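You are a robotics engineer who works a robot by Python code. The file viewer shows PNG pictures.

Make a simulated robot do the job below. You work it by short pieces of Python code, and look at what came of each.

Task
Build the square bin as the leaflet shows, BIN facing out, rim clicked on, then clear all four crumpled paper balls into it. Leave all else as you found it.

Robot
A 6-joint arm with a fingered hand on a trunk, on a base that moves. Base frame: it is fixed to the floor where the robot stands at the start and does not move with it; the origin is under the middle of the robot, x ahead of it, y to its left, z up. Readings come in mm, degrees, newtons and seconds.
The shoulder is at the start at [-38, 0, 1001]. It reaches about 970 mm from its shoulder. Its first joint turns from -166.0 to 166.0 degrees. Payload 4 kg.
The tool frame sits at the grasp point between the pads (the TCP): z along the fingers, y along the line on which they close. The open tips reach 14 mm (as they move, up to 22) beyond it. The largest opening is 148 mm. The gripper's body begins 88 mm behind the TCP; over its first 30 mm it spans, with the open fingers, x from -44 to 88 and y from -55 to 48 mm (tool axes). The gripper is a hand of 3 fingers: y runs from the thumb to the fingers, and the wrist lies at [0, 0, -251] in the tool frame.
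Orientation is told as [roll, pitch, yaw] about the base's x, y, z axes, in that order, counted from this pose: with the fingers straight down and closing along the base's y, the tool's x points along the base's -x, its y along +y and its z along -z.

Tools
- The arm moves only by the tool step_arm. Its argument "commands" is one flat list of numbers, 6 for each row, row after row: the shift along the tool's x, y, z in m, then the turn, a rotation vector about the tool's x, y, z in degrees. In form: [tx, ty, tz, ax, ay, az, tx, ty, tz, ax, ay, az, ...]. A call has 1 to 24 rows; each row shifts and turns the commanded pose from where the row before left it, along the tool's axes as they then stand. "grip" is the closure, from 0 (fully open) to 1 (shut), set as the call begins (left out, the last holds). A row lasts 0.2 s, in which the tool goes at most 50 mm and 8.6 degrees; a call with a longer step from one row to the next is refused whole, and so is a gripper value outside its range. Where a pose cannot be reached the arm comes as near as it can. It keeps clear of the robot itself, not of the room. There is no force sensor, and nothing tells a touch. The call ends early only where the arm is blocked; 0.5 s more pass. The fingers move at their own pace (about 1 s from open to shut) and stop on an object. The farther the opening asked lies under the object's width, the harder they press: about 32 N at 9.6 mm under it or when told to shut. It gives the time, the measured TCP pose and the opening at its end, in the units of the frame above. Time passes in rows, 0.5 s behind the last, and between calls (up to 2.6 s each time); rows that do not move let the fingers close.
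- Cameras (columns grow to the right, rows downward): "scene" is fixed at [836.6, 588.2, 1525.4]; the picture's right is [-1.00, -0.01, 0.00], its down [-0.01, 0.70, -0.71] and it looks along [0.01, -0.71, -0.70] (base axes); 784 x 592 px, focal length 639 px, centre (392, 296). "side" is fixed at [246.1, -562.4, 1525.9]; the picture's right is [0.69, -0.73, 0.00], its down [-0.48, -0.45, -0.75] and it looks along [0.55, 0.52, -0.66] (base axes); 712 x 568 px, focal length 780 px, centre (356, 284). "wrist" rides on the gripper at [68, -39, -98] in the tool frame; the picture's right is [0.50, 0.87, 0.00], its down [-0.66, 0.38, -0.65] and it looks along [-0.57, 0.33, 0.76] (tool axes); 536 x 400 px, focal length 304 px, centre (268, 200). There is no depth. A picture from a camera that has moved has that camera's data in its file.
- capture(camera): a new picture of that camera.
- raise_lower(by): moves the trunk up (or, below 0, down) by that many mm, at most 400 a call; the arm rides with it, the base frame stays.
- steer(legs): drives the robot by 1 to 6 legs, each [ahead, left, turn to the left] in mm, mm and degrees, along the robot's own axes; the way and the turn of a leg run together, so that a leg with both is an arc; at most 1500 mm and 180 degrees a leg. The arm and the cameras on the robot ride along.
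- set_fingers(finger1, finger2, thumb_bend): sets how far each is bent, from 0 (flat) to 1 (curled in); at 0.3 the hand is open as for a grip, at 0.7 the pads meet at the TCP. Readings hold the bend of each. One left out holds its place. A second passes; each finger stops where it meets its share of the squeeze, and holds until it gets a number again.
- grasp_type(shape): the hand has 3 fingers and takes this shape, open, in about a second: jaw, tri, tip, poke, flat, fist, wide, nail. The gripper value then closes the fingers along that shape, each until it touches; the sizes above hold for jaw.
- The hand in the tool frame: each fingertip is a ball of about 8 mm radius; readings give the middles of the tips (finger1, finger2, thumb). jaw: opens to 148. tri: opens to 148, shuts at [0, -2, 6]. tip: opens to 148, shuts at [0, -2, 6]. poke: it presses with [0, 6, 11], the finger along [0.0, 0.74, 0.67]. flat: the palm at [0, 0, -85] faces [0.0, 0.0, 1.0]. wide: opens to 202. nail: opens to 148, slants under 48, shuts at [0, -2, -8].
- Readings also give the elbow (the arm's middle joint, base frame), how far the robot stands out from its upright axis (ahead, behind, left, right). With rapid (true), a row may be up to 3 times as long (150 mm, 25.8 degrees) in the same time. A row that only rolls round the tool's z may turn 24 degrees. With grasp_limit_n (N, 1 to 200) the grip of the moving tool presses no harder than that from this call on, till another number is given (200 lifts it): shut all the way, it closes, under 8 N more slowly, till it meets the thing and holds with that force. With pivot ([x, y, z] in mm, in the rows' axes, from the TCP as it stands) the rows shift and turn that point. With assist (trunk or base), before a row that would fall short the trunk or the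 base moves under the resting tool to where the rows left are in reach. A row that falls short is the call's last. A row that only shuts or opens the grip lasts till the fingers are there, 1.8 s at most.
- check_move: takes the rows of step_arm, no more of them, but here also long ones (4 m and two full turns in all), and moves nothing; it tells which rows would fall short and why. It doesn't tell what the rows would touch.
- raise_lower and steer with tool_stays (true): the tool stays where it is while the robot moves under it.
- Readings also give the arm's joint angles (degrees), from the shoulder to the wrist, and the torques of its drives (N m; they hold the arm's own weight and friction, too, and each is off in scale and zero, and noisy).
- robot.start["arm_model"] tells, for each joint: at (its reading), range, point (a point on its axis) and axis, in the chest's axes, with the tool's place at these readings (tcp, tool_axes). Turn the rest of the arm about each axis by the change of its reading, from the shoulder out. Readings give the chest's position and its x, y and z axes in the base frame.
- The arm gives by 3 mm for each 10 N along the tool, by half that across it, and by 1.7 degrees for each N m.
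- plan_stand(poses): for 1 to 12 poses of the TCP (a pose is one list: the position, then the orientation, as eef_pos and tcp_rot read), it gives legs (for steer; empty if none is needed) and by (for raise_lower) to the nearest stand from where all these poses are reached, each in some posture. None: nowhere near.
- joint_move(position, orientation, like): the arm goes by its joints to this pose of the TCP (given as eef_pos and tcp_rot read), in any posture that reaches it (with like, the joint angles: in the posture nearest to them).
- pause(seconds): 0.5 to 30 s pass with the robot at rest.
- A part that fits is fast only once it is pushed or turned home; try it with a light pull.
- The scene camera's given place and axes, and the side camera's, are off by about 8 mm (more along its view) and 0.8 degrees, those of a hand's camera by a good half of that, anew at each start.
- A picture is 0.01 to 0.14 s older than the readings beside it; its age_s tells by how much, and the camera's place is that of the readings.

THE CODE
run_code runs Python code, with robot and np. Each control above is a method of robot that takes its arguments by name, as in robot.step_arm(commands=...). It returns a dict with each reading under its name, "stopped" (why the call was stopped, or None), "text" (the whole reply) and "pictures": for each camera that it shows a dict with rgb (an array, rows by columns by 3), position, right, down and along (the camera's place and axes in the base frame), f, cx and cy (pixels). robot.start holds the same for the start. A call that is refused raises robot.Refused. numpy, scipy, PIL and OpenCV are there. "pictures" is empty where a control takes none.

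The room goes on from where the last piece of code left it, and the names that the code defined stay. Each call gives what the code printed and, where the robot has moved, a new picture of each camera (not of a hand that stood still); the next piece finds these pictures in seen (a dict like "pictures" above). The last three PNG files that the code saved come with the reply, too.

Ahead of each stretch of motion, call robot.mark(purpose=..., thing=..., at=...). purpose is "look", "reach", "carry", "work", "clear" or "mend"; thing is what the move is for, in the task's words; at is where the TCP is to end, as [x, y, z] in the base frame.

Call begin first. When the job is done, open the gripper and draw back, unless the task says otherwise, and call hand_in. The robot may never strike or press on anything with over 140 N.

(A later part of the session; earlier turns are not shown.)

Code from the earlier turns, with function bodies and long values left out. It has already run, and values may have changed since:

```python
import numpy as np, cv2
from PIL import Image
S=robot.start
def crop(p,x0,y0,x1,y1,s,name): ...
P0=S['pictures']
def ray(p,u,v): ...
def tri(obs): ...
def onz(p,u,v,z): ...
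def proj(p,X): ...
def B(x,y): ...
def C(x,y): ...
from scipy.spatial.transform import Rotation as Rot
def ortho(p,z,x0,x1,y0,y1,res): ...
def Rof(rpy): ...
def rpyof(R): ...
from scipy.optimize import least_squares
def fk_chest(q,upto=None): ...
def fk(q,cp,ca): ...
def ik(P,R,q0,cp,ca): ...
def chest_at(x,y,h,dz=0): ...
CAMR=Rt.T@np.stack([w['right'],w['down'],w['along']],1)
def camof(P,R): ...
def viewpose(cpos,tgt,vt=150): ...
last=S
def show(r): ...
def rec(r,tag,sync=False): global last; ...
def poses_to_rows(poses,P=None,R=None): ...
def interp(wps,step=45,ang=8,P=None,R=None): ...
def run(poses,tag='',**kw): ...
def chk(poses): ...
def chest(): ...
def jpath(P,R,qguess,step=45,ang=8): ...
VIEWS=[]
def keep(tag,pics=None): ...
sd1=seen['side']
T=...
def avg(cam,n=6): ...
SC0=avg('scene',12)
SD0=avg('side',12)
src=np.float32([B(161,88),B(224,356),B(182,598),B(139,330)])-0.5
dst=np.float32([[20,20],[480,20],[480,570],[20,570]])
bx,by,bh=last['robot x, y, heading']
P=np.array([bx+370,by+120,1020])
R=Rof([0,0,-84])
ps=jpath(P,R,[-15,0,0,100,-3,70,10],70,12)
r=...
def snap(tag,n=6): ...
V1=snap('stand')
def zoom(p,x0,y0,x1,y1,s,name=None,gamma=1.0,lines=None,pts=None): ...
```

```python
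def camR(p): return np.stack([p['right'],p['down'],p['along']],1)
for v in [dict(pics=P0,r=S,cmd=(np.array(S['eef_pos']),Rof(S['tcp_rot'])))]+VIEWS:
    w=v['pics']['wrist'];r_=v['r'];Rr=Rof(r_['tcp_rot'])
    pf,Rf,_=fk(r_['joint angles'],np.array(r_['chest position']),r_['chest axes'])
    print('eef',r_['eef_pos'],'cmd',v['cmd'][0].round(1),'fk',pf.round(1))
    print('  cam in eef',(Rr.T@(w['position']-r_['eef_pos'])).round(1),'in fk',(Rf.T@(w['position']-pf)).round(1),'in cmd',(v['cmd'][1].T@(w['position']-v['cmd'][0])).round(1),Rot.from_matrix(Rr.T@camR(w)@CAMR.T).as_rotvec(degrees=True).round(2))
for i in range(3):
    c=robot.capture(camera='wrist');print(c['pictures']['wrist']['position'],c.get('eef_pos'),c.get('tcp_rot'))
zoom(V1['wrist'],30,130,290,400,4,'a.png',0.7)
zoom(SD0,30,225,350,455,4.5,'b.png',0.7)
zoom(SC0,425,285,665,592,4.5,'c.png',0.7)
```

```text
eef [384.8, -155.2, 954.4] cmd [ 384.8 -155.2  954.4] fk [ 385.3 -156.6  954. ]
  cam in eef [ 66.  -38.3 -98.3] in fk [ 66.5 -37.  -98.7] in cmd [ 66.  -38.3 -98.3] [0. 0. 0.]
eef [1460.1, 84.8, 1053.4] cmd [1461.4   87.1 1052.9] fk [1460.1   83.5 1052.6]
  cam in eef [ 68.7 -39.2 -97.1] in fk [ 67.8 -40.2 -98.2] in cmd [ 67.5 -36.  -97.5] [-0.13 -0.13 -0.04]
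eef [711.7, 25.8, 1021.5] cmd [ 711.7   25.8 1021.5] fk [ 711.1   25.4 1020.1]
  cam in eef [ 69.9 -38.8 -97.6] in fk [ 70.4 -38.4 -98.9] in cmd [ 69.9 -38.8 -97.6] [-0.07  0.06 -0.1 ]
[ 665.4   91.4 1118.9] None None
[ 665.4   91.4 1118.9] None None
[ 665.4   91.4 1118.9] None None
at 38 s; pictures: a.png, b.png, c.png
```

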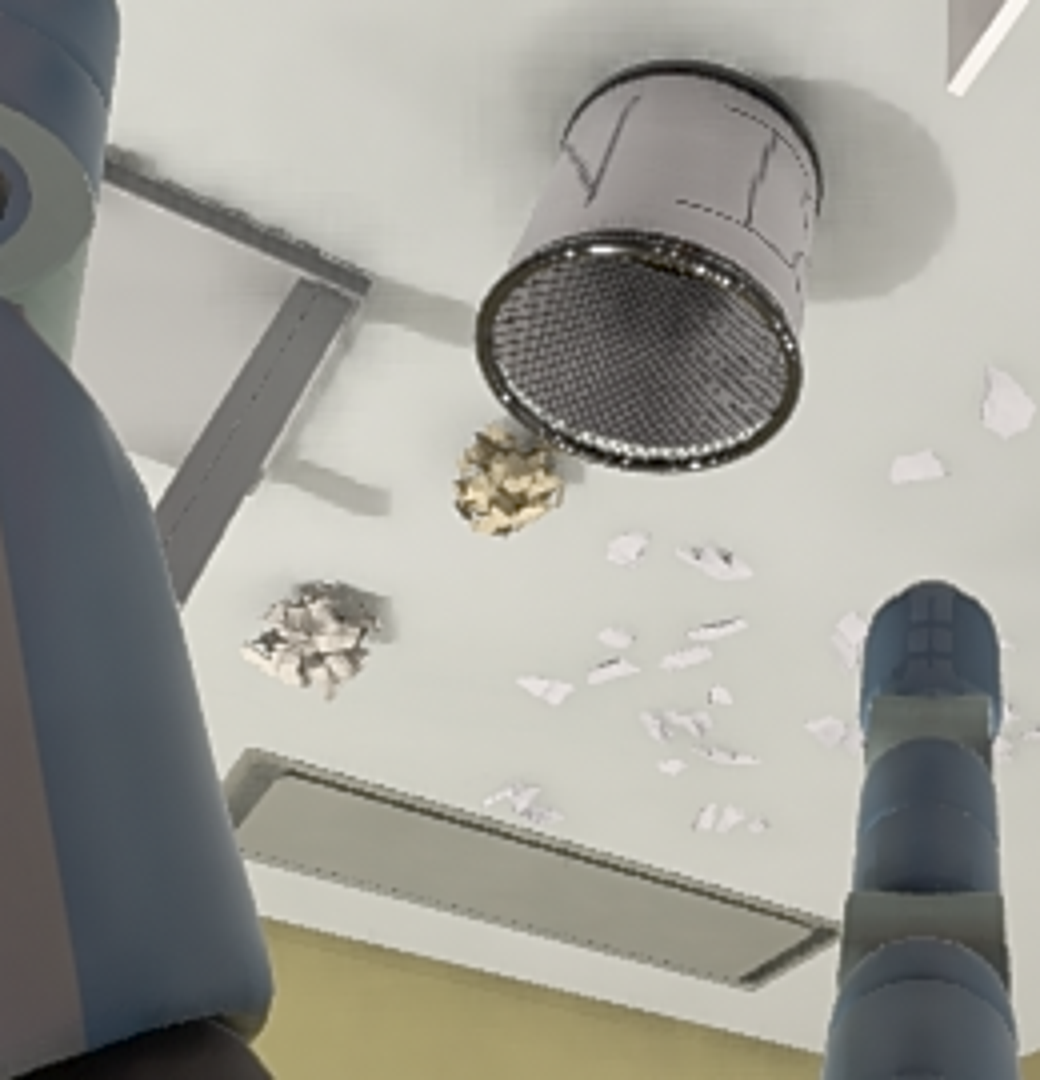

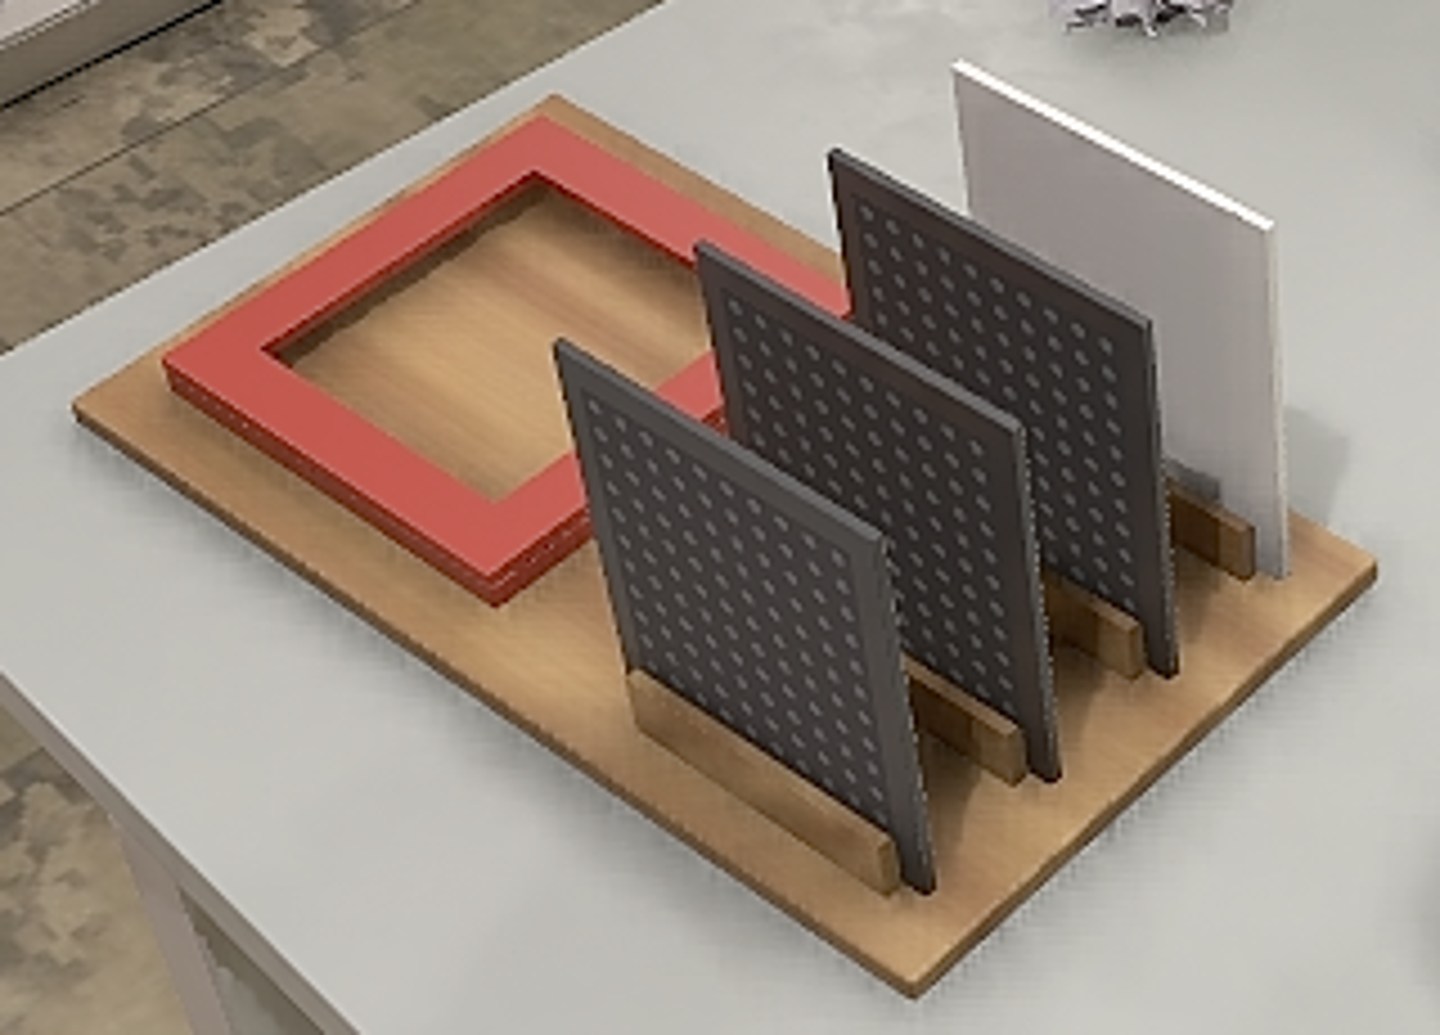

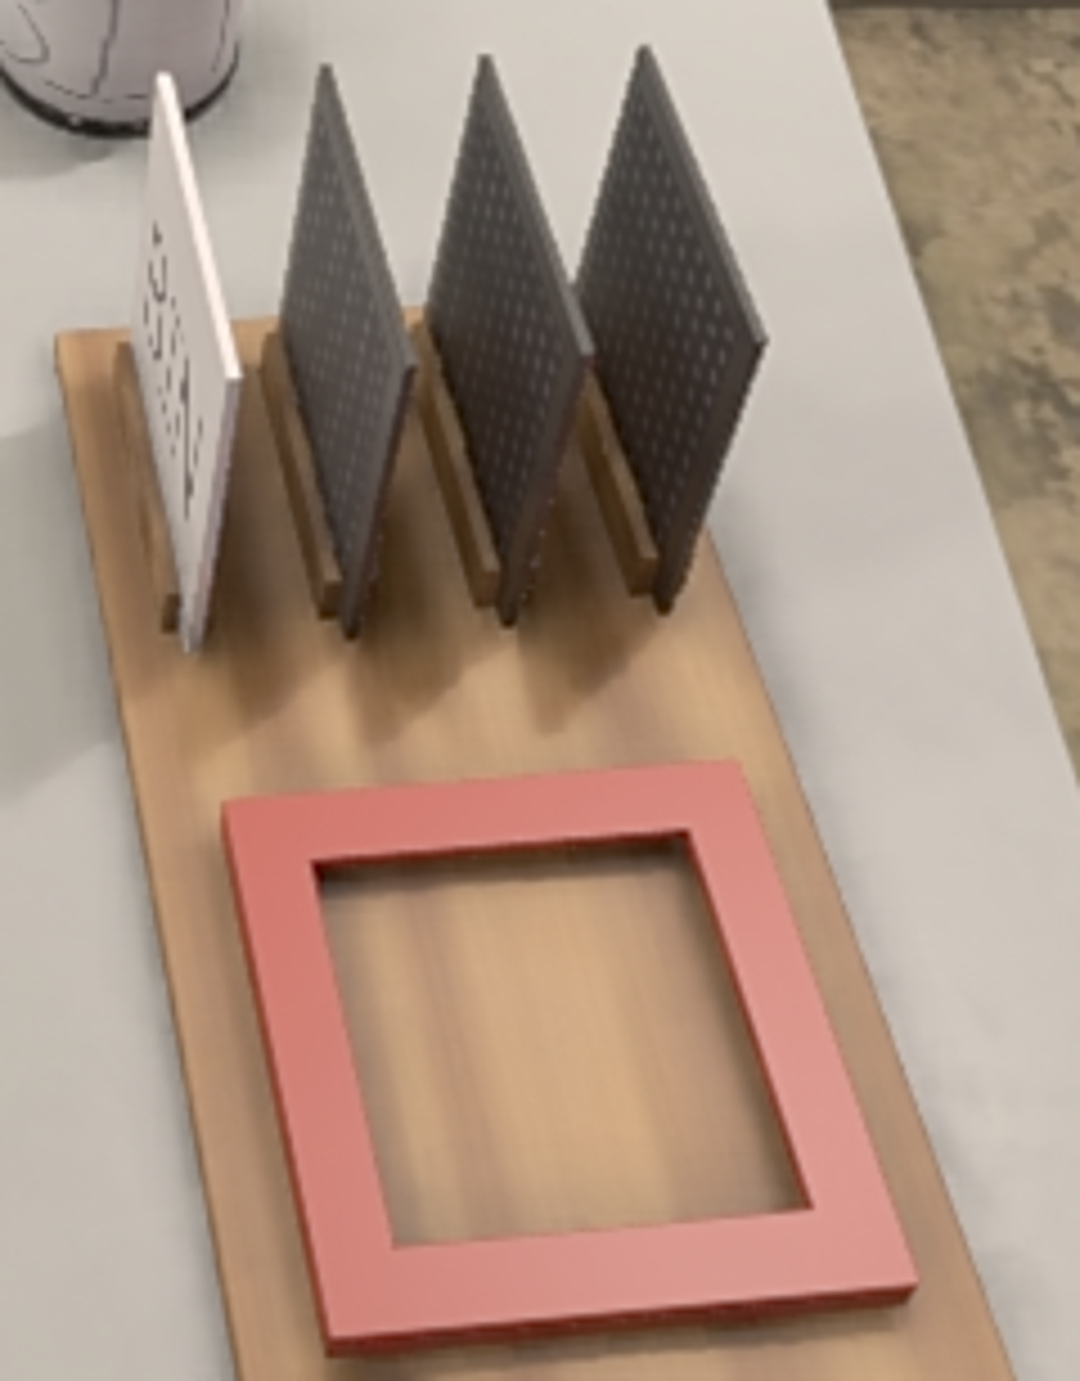

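```python
def Rz(a): return Rot.from_euler('z',a,degrees=True).as_matrix()
def rv(v): return Rot.from_rotvec(np.radians(v)).as_matrix()
PAR={};PRI={}
def par(n,v,s=None):
    PAR[n]=np.array(v,float)
    if s is not None: PRI[n]=(np.array(v,float),np.array(s,float)*np.ones(len(v)))
par('scene',[0]*6,[6,6,9,.6,.6,.6]);par('side',[0]*6,[6,6,9,.6,.6,.6]);par('mount',[0]*6,[3,3,4.5,.35,.35,.35])
par('table',[756,462,1445,-985,350],50)
par('board',[650,140,5.7,100,190,765],50)
for i,c in enumerate([(588,16),(638,21),(688,27),(737,31)]): par('pan%d'%i,[*c,5.7,0],[50,50,10,1])
par('pdim',[117,4,904.5],[20,.5,50])
par('rim',[644,216,5.7,77,53,780],50)
par('bin',[587,-409,0,71,13.5,900,75,768],50)
par('s0',[1102,-158,761],50);par('s1',[1179,230,761],50);par('s2',[1144,-163,1020],50);par('s3',[1216,224,1020],50);par('s4',[1286,-193,761],50)
CAMS={'scene':SC0,'side':SD0}
def addview(n,p): CAMS[n]=p;par('v_'+n,[0]*6,[.8,.8,.8,.1,.1,.1])
addview('w0',P0['wrist']);addview('wl',VIEWS[0]['pics']['wrist']);addview('w1',V1['wrist'])
def cam(n,Q=None,p=None):
    Q=Q or PAR;p=p or CAMS[n];M=camR(p);u,_,vt=np.linalg.svd(M);M=u@vt;o=np.array(p['position'],float)
    ds=[Q[n]] if n in('scene','side') else [Q['mount']]+([Q['v_'+n]] if 'v_'+n in Q else [])
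    for d in ds: o=o+M@d[:3];M=M@rv(d[3:])
    return dict(position=o,right=M[:,0],down=M[:,1],along=M[:,2],f=p['f'],cx=p['cx'],cy=p['cy'],rgb=p['rgb'])
def projN(p,X):
    q=np.atleast_2d(X)-p['position'];z=q@p['along']
    return np.stack([p['cx']+p['f']*(q@p['right'])/z,p['cy']+p['f']*(q@p['down'])/z],1)
def loc(c,x,y,z): 
    a=np.radians(c[2]);return np.array([c[0]+np.cos(a)*x-np.sin(a)*y,c[1]+np.sin(a)*x+np.cos(a)*y,z])
def pan(i,sx,sy,top):
    def f(Q):
        c=Q['pan%d'%i];w,t,zt=Q['pdim'];zb=Q['board'][5]
        return loc(c,sx*t/2-(0 if top else np.radians(c[3])*(zt-zb)),sy*w/2,zt if top else zb)
    return f
def brd(sx,sy,top=1): return lambda Q:loc(Q['board'],sx*Q['board'][3],sy*Q['board'][4],Q['board'][5] if top else Q['table'][0])
def rim(sx,sy,inner=0,top=1): return lambda Q:loc(Q['rim'],sx*Q['rim'][3+inner],sy*Q['rim'][3+inner],Q['rim'][5] if top else Q['board'][5])
def post(sx,sy,ix,iy,top=1): return lambda Q:loc(Q['bin'],sx*(Q['bin'][3]-ix*Q['bin'][4]),sy*(Q['bin'][3]-iy*Q['bin'][4]),Q['bin'][5] if top else Q['bin'][7])
def bbase(sx,sy,top=1): return lambda Q:loc(Q['bin'],sx*Q['bin'][6],sy*Q['bin'][6],Q['bin'][7] if top else Q['table'][0])
def tab(i,j): return lambda Q:np.array([Q['table'][1+i],Q['table'][3+j],Q['table'][0]])
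def pt(n): return lambda Q:Q[n]
Z=lambda x0,y0,s:(lambda x,y:(x0+x/s,y0+y/s))
a=Z(30,225,4.5);b=Z(425,285,4.5);c=Z(60,0,4);d=Z(340,440,6);e=Z(475,125,9);g=Z(30,130,4);h=Z(0,0,2);k=Z(370,0,4);m=Z(0,150,3)
OBS=[('side',pan(3,0,1,1),a(958,63)),('side',pan(3,0,-1,1),a(1270,225)),('side',pan(2,0,1,1),a(833,150)),('side',pan(2,0,-1,1),a(1149,321)),('side',pan(1,0,1,1),a(699,243)),('side',pan(1,0,-1,1),a(1020,427)),('side',pan(0,0,1,1),a(559,341)),('side',pan(0,0,-1,1),a(881,538)),
('side',pan(0,0,-1,0),a(931,892)),('side',pan(1,0,-1,0),a(1057,780)),('side',pan(2,0,-1,0),a(1175,676)),('side',pan(3,0,-1,0),a(1286,576)),
('side',brd(-1,1),a(72,405)),('side',brd(1,1),a(555,93)),('side',brd(1,-1),a(1378,561)),('side',brd(-1,-1),a(914,985)),('side',brd(-1,-1,0),a(915,1000)),
('side',rim(-1,1),a(162,360)),('side',rim(1,1),a(543,114)),('side',rim(-1,-1),a(492,577)),('side',rim(-1,-1,0,0),a(497,608)),('side',rim(-1,1,1),a(261,349)),('side',rim(1,1,1),a(533,170)),('side',rim(-1,-1,1),a(495,503)),
('scene',pan(3,0,-1,1),b(162,73)),('scene',pan(3,0,1,1),b(234,377)),('scene',pan(2,0,-1,1),b(325,64)),('scene',pan(2,0,1,1),b(409,367)),('scene',pan(1,0,-1,1),b(485,55)),('scene',pan(1,0,1,1),b(587,354)),('scene',pan(0,0,-1,1),b(643,45)),('scene',pan(0,0,1,1),b(762,342)),
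('scene',pan(3,0,1,0),b(190,652)),('scene',pan(2,0,1,0),b(350,638)),('scene',pan(1,0,1,0),b(508,626)),('scene',pan(0,0,1,0),b(664,613)),('scene',brd(1,-1),b(55,331)),
('scene',rim(1,-1),b(223,801)),('scene',rim(-1,-1),b(739,759)),('scene',rim(-1,1),b(917,1285)),('scene',rim(1,1),b(329,1338)),('scene',rim(1,-1,1),b(311,861)),('scene',rim(-1,-1,1),b(689,829)),('scene',rim(-1,1,1),b(813,1208)),('scene',rim(1,1,1),b(393,1248)),
('w1',pan(0,0,-1,1),c(80,222)),('w1',pan(1,0,-1,1),c(369,373)),('w1',pan(2,0,-1,1),c(618,501)),('w1',pan(3,0,-1,1),c(835,613)),('w1',pan(3,0,1,1),c(1219,60)),('w1',bbase(1,1,0),g(371,279)),('w1',pt('s0'),(380,255)),
('side',post(-1,1,0,0),d(75,598)),('side',post(-1,1,1,1),d(192,597)),('side',post(-1,1,0,1),d(137,651)),('side',post(1,1,1,1),d(704,93)),('side',post(1,-1,0,0),d(1488,564)),('side',post(1,-1,1,1),d(1365,562)),('side',post(1,-1,1,0),d(1437,617)),('side',post(1,-1,0,1),d(1412,505)),
('scene',post(-1,1,0,0),e(1000,495)),('scene',post(1,1,0,0),e(217,492)),('scene',post(1,-1,0,0),e(139,78)),('scene',post(-1,-1,0,0),e(857,77)),('scene',bbase(-1,1,0),e(856,1106)),('scene',bbase(1,1,0),e(126,1110)),('scene',bbase(-1,1),e(861,1070)),
('scene',tab(1,0),(161.5,80)),('scene',tab(0,0),(542,82)),('side',tab(1,1),k(243,363)),
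('side',pt('s0'),k(706,1100)),('side',pt('s1'),k(73,637)),('side',pt('s2'),k(925,447)),('side',pt('s3'),k(172,55)),('side',pt('s4'),k(1040,920)),
('scene',pt('s0'),m(706,468)),('scene',pt('s1'),m(345,1139)),('scene',pt('s2'),m(527,68)),('wl',pt('s2'),(381.5,298.5)),('wl',pt('s3'),(75.5,259.5)),
('w0',brd(-1,-1),h(526,444)),('w0',brd(1,-1),h(434,594)),('w0',pan(0,-1,1,1),h(709,709)),('w0',pan(1,-1,1,1),h(664,740)),('w0',pan(2,-1,1,1),h(624,765)),('w0',rim(-1,-1),h(736,551)),('w0',rim(1,1),h(773,677)),('w0',pt('s0'),h(217,701))]
def solve(resf,free):
    names=list(free);x0=np.concatenate([PAR[n] for n in names]);sz=np.cumsum([0]+[len(PAR[n]) for n in names])
    def unpack(x):
        Q=dict(PAR)
        for i,n in enumerate(names): Q[n]=x[sz[i]:sz[i+1]]
        return Q
    def f(x):
        Q=unpack(x);r=resf(Q);r=np.sign(r)*np.sqrt(2*1.5**2*(np.sqrt(1+(r/1.5)**2)-1))
        return np.concatenate([r]+[(Q[n]-PRI[n][0])/PRI[n][1] for n in names if n in PRI])
    s=least_squares(f,x0,x_scale='jac',diff_step=None,max_nfev=30);PAR.update(unpack(s.x))
    sdv=np.sqrt(np.diag(np.linalg.pinv(s.jac.T@s.jac)))
    return {n:sdv[sz[i]:sz[i+1]] for i,n in enumerate(names)}
def ptres(Q,obs=None):
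    cs={n:cam(n,Q) for n in set(o[0] for o in (obs or OBS))}
    return np.concatenate([proj(cs[v],f(Q))-uv for v,f,uv in (obs or OBS)])
SDV=solve(lambda Q:ptres(Q)/0.4,PAR.keys())
np.set_printoptions(suppress=True,linewidth=160)
for n in PAR: print(n,PAR[n].round(2),SDV[n].round(2))
rr=ptres(PAR).reshape(-1,2);print(rr.std())
for o,x in zip(OBS,rr):
    if np.abs(x).max()>.8: print(o[0],np.round(o[2],1),x.round(1))
```

```text
scene [-1.02  0.86 -9.82 -0.67 -0.17 -0.06] [1.97 2.58 3.76 0.1  0.1  0.06]
side [ 2.76 -4.   10.54  0.01  0.06 -0.13] [1.75 2.59 3.44 0.08 0.09 0.09]
mount [ 1.26  0.87  0.67  0.18  0.1  -0.17] [1.18 2.06 2.38 0.12 0.11 0.11]
table [ 753.21  471.44 1449.61 -951.42  351.62] [3.14 2.61 3.06 4.41 2.96]
board [656.73 138.62   5.83  99.63 183.06 761.07] [1.04 1.42 0.13 0.46 0.75 3.06]
pan0 [594.55  23.79   5.76   0.27] [1.05 1.16 0.23 0.2 ]
pan1 [644.16  28.58   5.86   0.11] [0.98 1.13 0.23 0.2 ]
pan2 [694.12  33.51   5.64   0.12] [0.95 1.11 0.23 0.21]
pan3 [743.67  38.55   5.84  -0.2 ] [0.96 1.09 0.19 0.22]
pdim [117.34   3.55 899.48] [0.52 0.49 2.9 ]
rim [649.49 225.19   5.67  77.48  56.01 774.19] [1.07 1.63 0.13 0.32 0.26 3.08]
bin [ 594.75 -377.49    0.15   73.39   12.43  903.58   74.85  763.4 ] [1.18 1.2  0.13 0.31 0.21 2.99 0.44 3.27]
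s0 [1111.8  -150.27  751.55] [1.83 0.95 3.23]
s1 [1192.12  241.59  751.12] [2.23 1.65 3.34]
s2 [1151.76 -158.57 1015.02] [1.76 0.95 2.88]
s3 [1229.75  231.93 1015.12] [1.48 1.3  2.8 ]
s4 [1286.98 -192.21  762.7 ] [38.75 13.79 28.59]
v_w0 [ 0.36  0.04 -0.05  0.06 -0.03 -0.02] [0.77 0.73 0.72 0.08 0.09 0.09]
v_wl [ 0.02 -0.63  0.3   0.08 -0.   -0.01] [0.77 0.73 0.77 0.09 0.1  0.1 ]
v_w1 [-0.3   0.65 -0.24 -0.12  0.04  0.02] [0.75 0.7  0.71 0.08 0.09 0.09]
0.40371115963864806
side [336.2 349.7] [-0.2 -1.1]
scene [572.6 421.2] [0.1 1. ]
w0 [263. 222.] [-1.8  1.5]
w0 [217. 297.] [-1.4  0.2]
w0 [368.  275.5] [1.9 0.8]
at 38 s; pictures: none, as the robot has not moved
```

```python
def tips(r_): 
    return np.array(r_['eef_pos'])+np.array(r_['fingertips'])@Rof(r_['tcp_rot']).T
def circ(cm,X,rad=8):
    uv=proj(cm,X);rp=cm['f']*rad/((np.array(X)-cm['position'])@cm['along'])
    t=np.linspace(0,2*np.pi,25);q=uv+rp*np.stack([np.cos(t),np.sin(t)],1)
    return [(q[i],q[i+1]) for i in range(24)]
def tipview(nm,p,r_,box,s,name):
    cm=cam(nm,p=p);L=sum([circ(cm,x) for x in tips(r_)],[])
    return zoom(p,*box,s,name,0.7,lines=L)
tipview('side',V1['side'],last,(170,100,360,250),7,'a.png')
tipview('scene',V1['scene'],last,(435,180,600,325),7,'b.png')
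tipview('wrist',V1['wrist'],last,(0,0,536,400),2.5,'c.png');
```

```text
at 38 s; pictures: a.png, b.png, c.png
```

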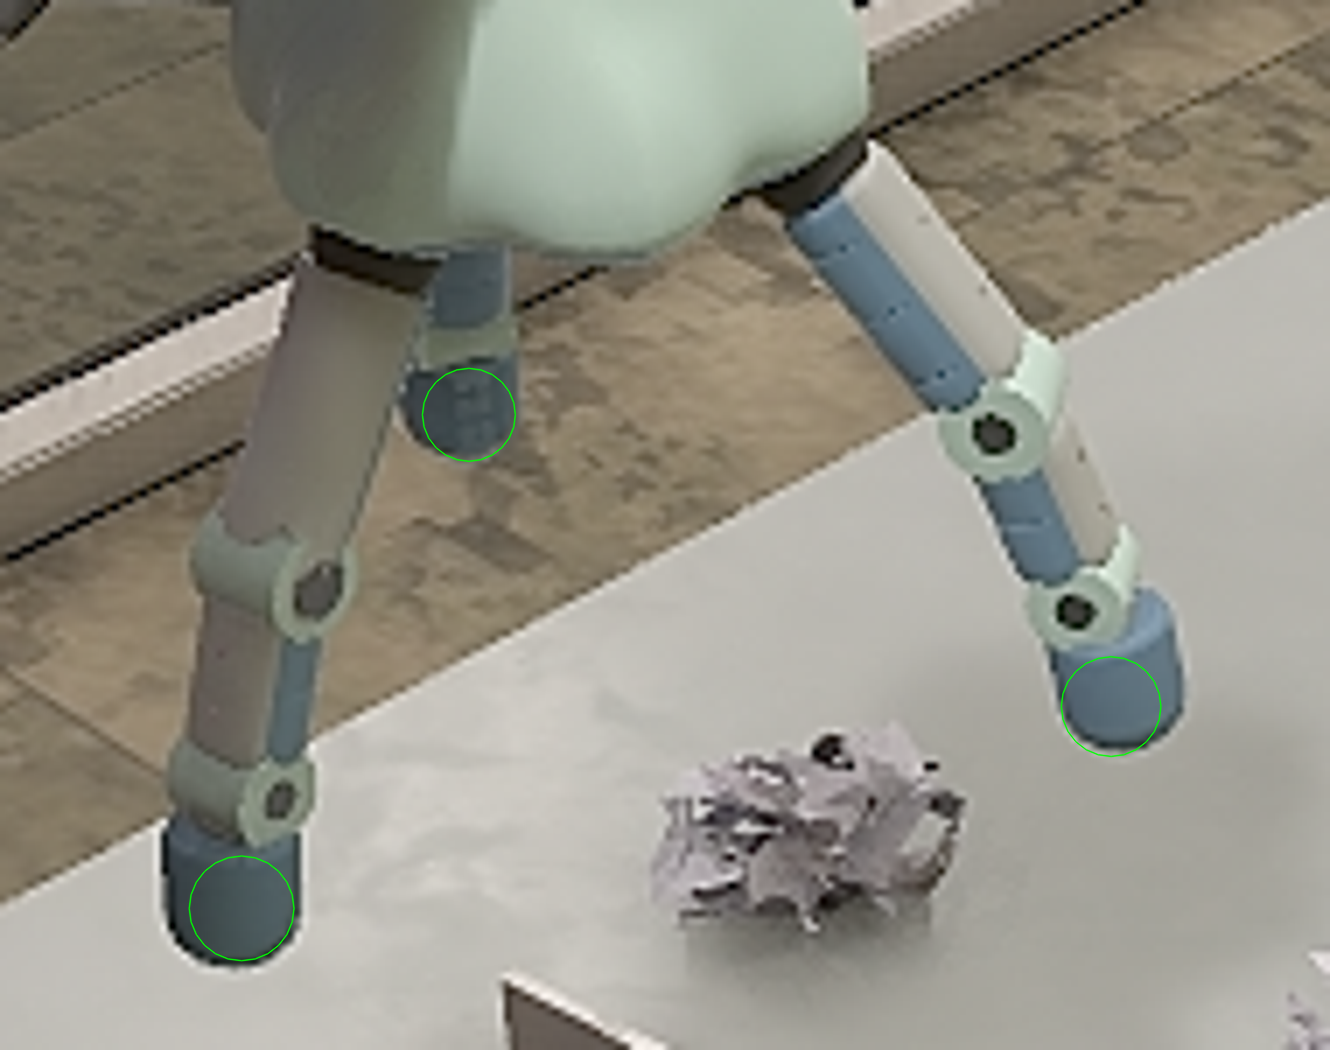

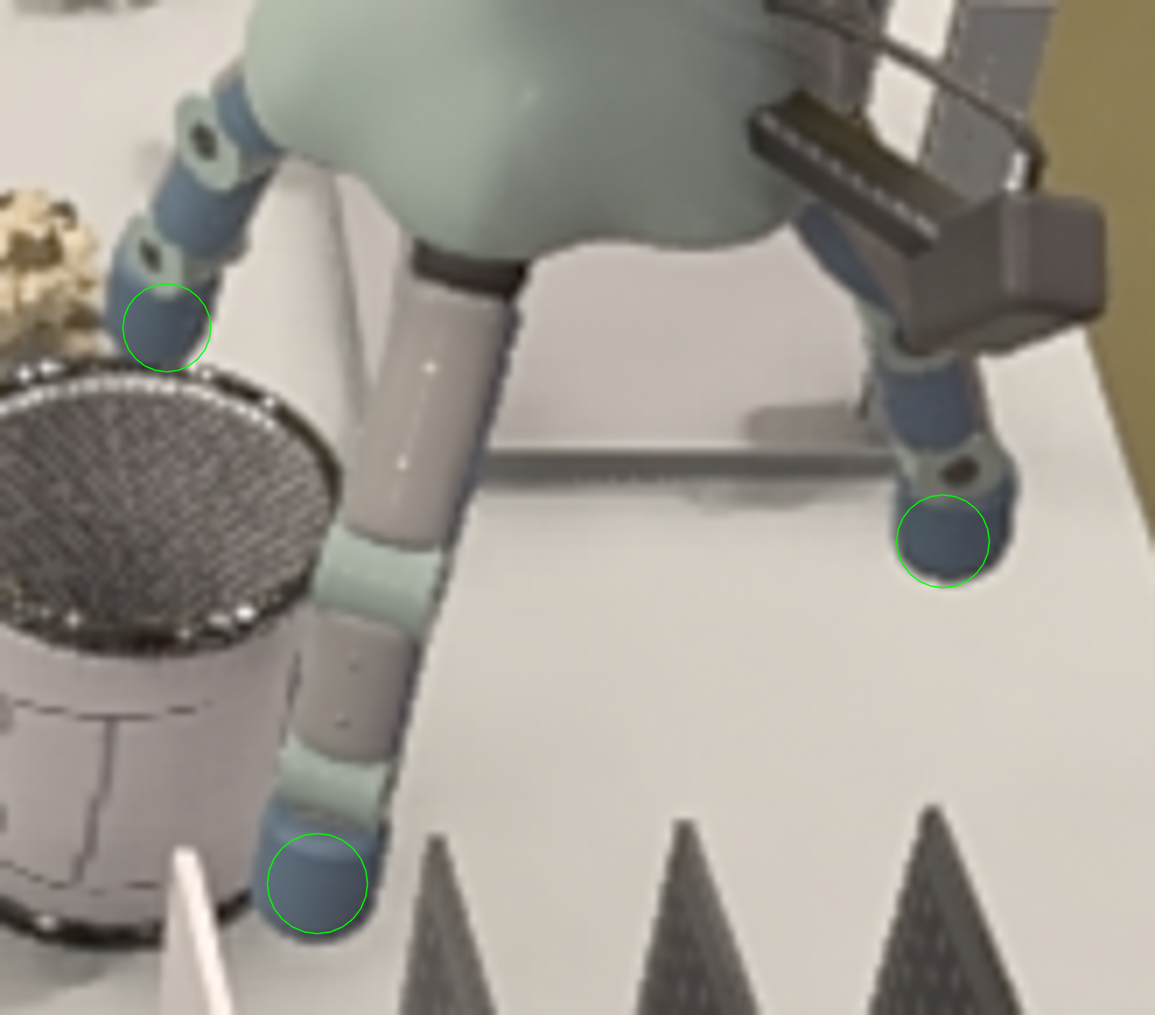

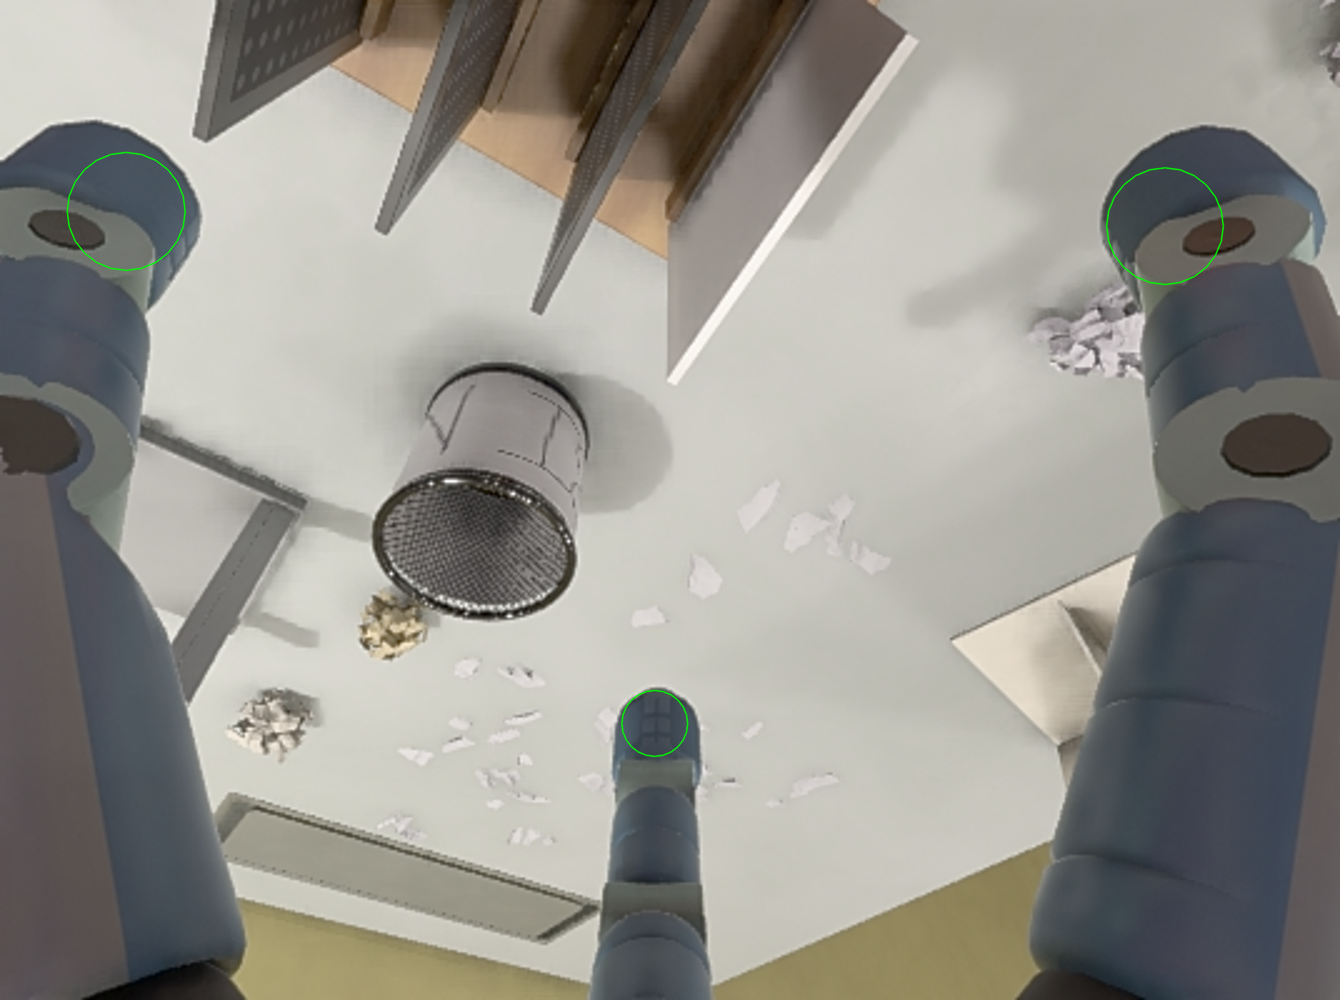

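```python
def pangrasp(i,z,off=3.3):
    c=PAR['pan%d'%i];return loc(c,off,0,z),Rof([0,0,c[2]-90])
P,R=pangrasp(3,928)
robot.mark(purpose='reach',thing='BIN panel',at=[float(P[0]),float(P[1]),890.])
r=run(interp([(P+[0,0,35],R,30),(P,R,18)]),'pre white',grip=0.84)
print(r['fingertips'])
V2=snap('pre white')
tipview('side',V2['side'],last,(200,130,360,300),7,'a.png')
tipview('scene',V2['scene'],last,(410,220,560,370),7,'b.png');
```

```text
{'stopped': None, 'eef_pos': [745.8, 40.4, 927.2], 'tcp_rot': [0.0, 0.1, -84.1], 'width': 68.5, 'bend': [0.54, 0.54, 0.49], 'joint angles': [-18.0, 7.6, 0.0, 106.4, -4.2, 55.2, 15.4], 'joint torques': [-1.12, -10.6, 0.24, -4.9, 0.0, 0.01, -0.04], 'robot x, y, heading': [348.4, -99.9, 1.2], 'stands out': [458.0, 316.0, 363.0, 260.0], 'trunk travel left (down, up)': [-150.0, 167.0]}
err [-1.2  1.5 -0.8] [0.1  0.01 0.06]
[[32.1, 17.9, 5.9], [-32.4, 17.9, 6.8], [0.3, -47.0, 5.8]]
at 40 s; pictures: scene, wrist, side, a.png, b.png
```

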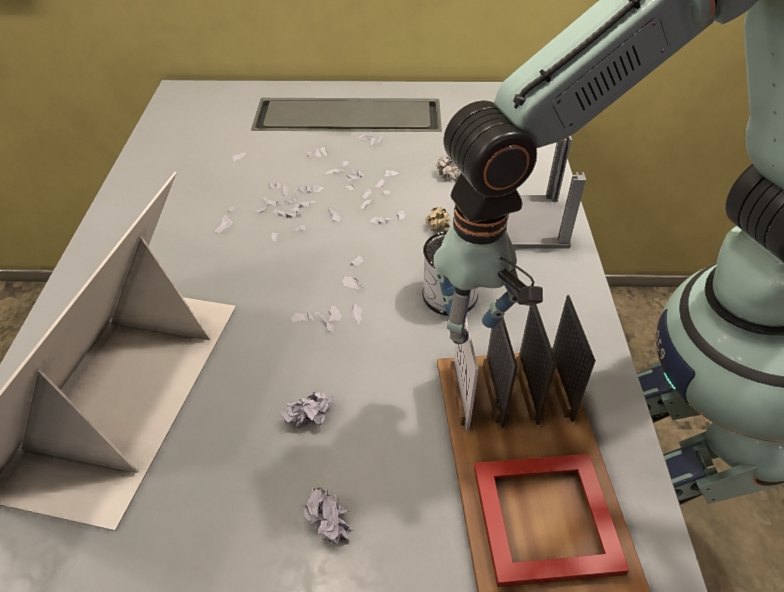

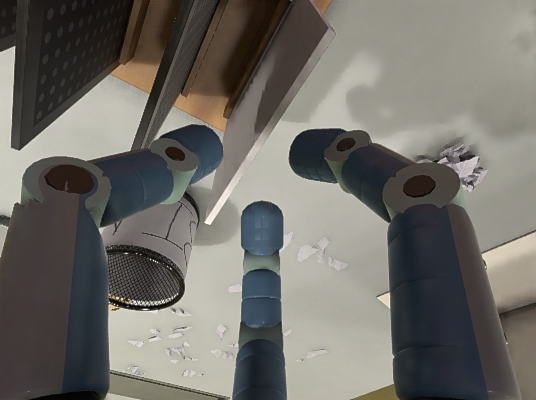

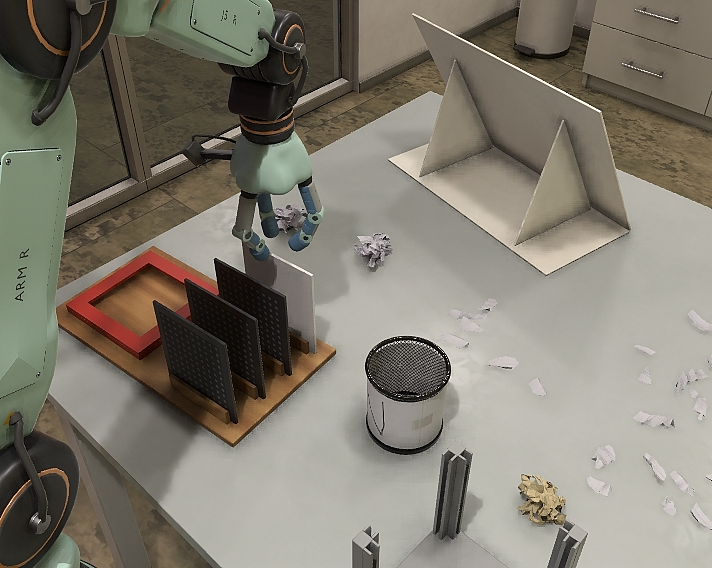

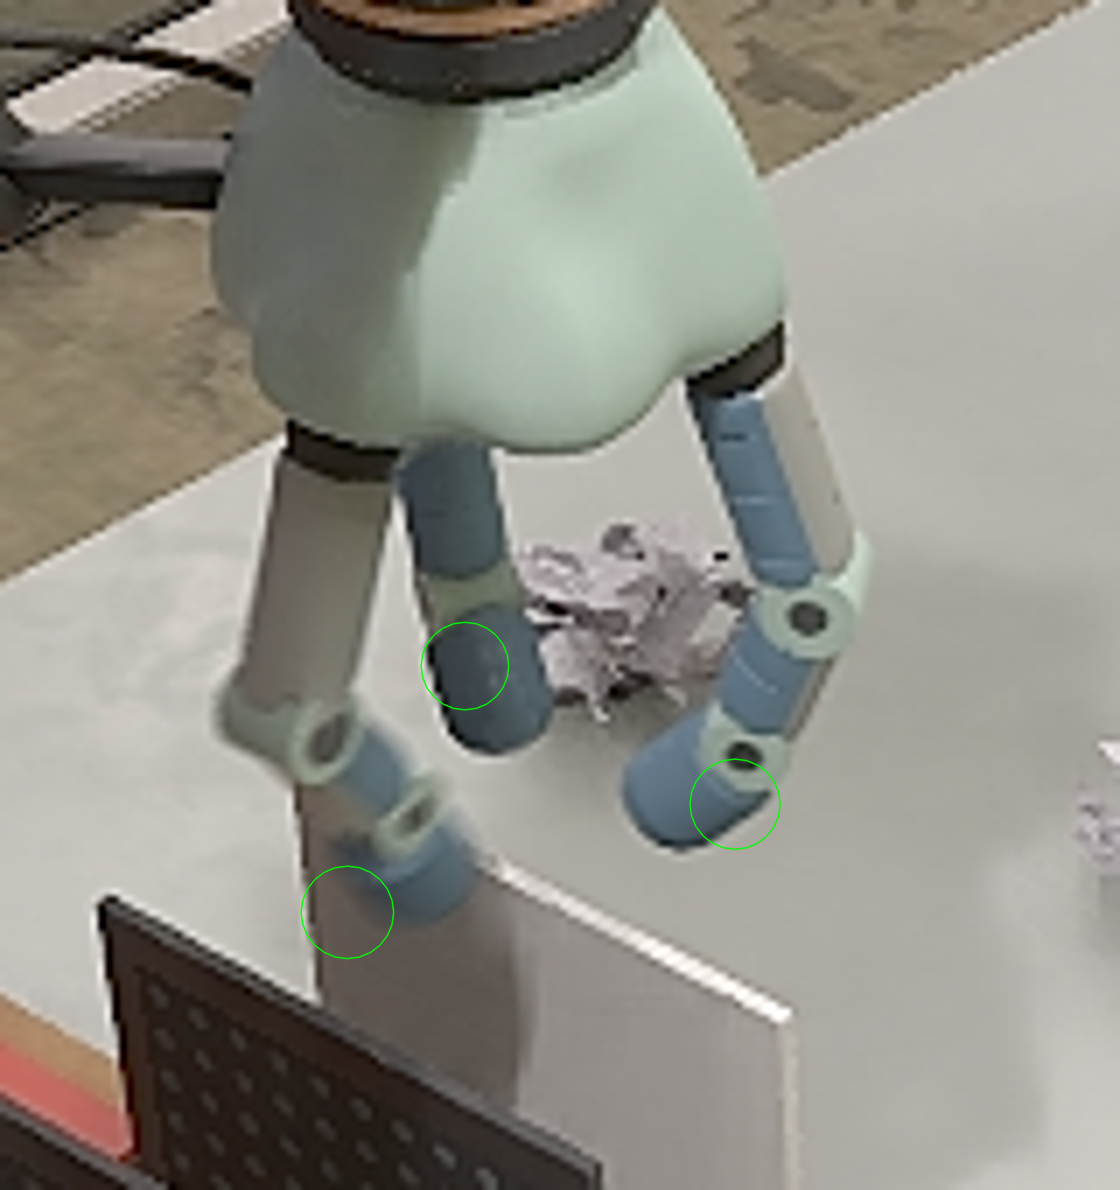

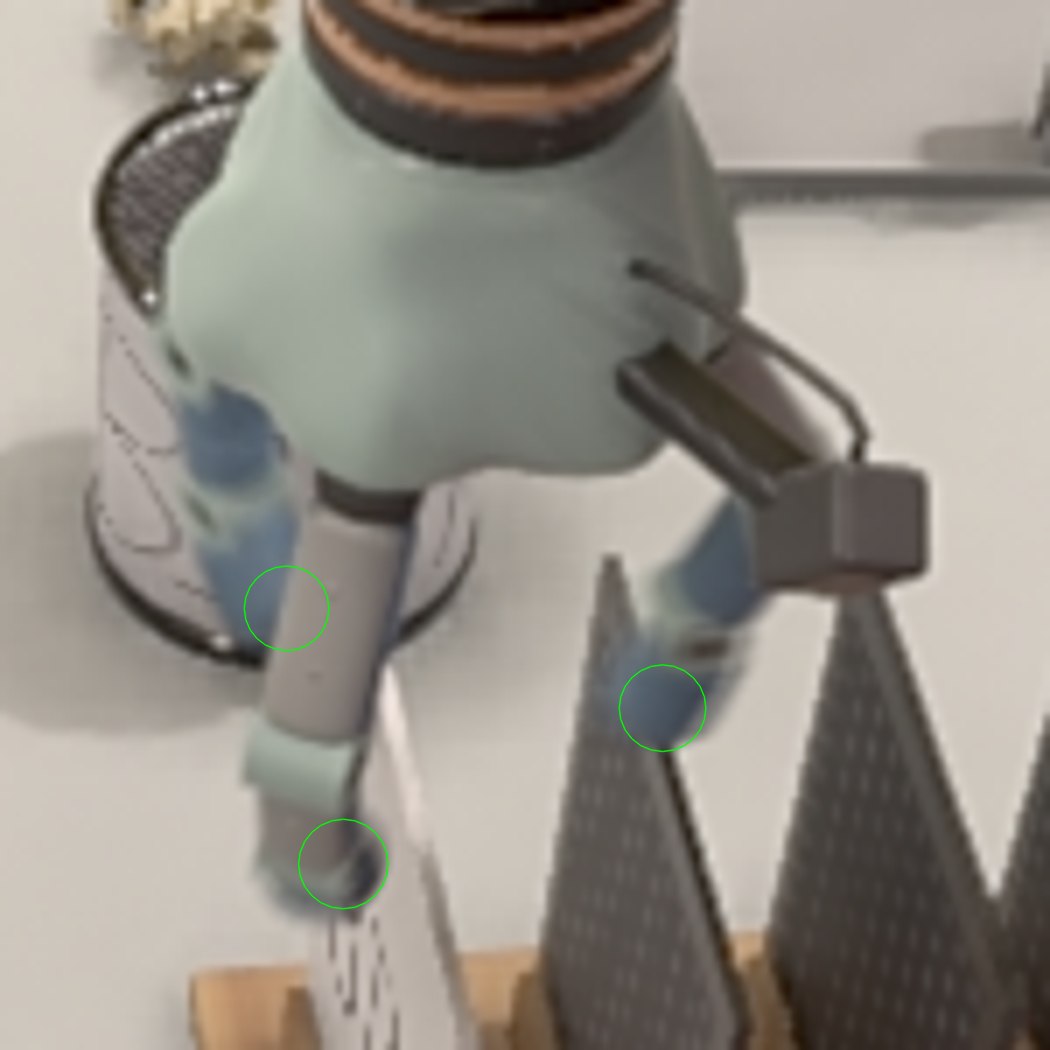

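```python
c=robot.check_move(commands=[0,0,0.001,0,0,0]);print(c['text'],c.keys())
c=robot.capture(camera='side');print(c['text'],c.keys())
V2=snap('pre white')
zoom(V2['side'],200,130,360,300,7,'a.png',.7)
zoom(V2['scene'],410,220,560,370,7,'b.png',.7)
zoom(V2['wrist'],0,0,536,400,2.5,'c.png',.7);
```

```text
every row is in reach
fingertips at the last pose, as now bent (base frame): [[755.0, 58.0, 920.0], [759.0, 22.0, 920.0], [722.0, 37.0, 920.0]] dict_keys(['stopped', 'text', 'every row is in reach', 'fingertips at the last pose, as now bent (base frame)', 'pictures'])
taken dict_keys(['stopped', 'text', 'taken', 'pictures'])
at 40 s; pictures: scene, wrist, side, a.png, b.png, c.png
```

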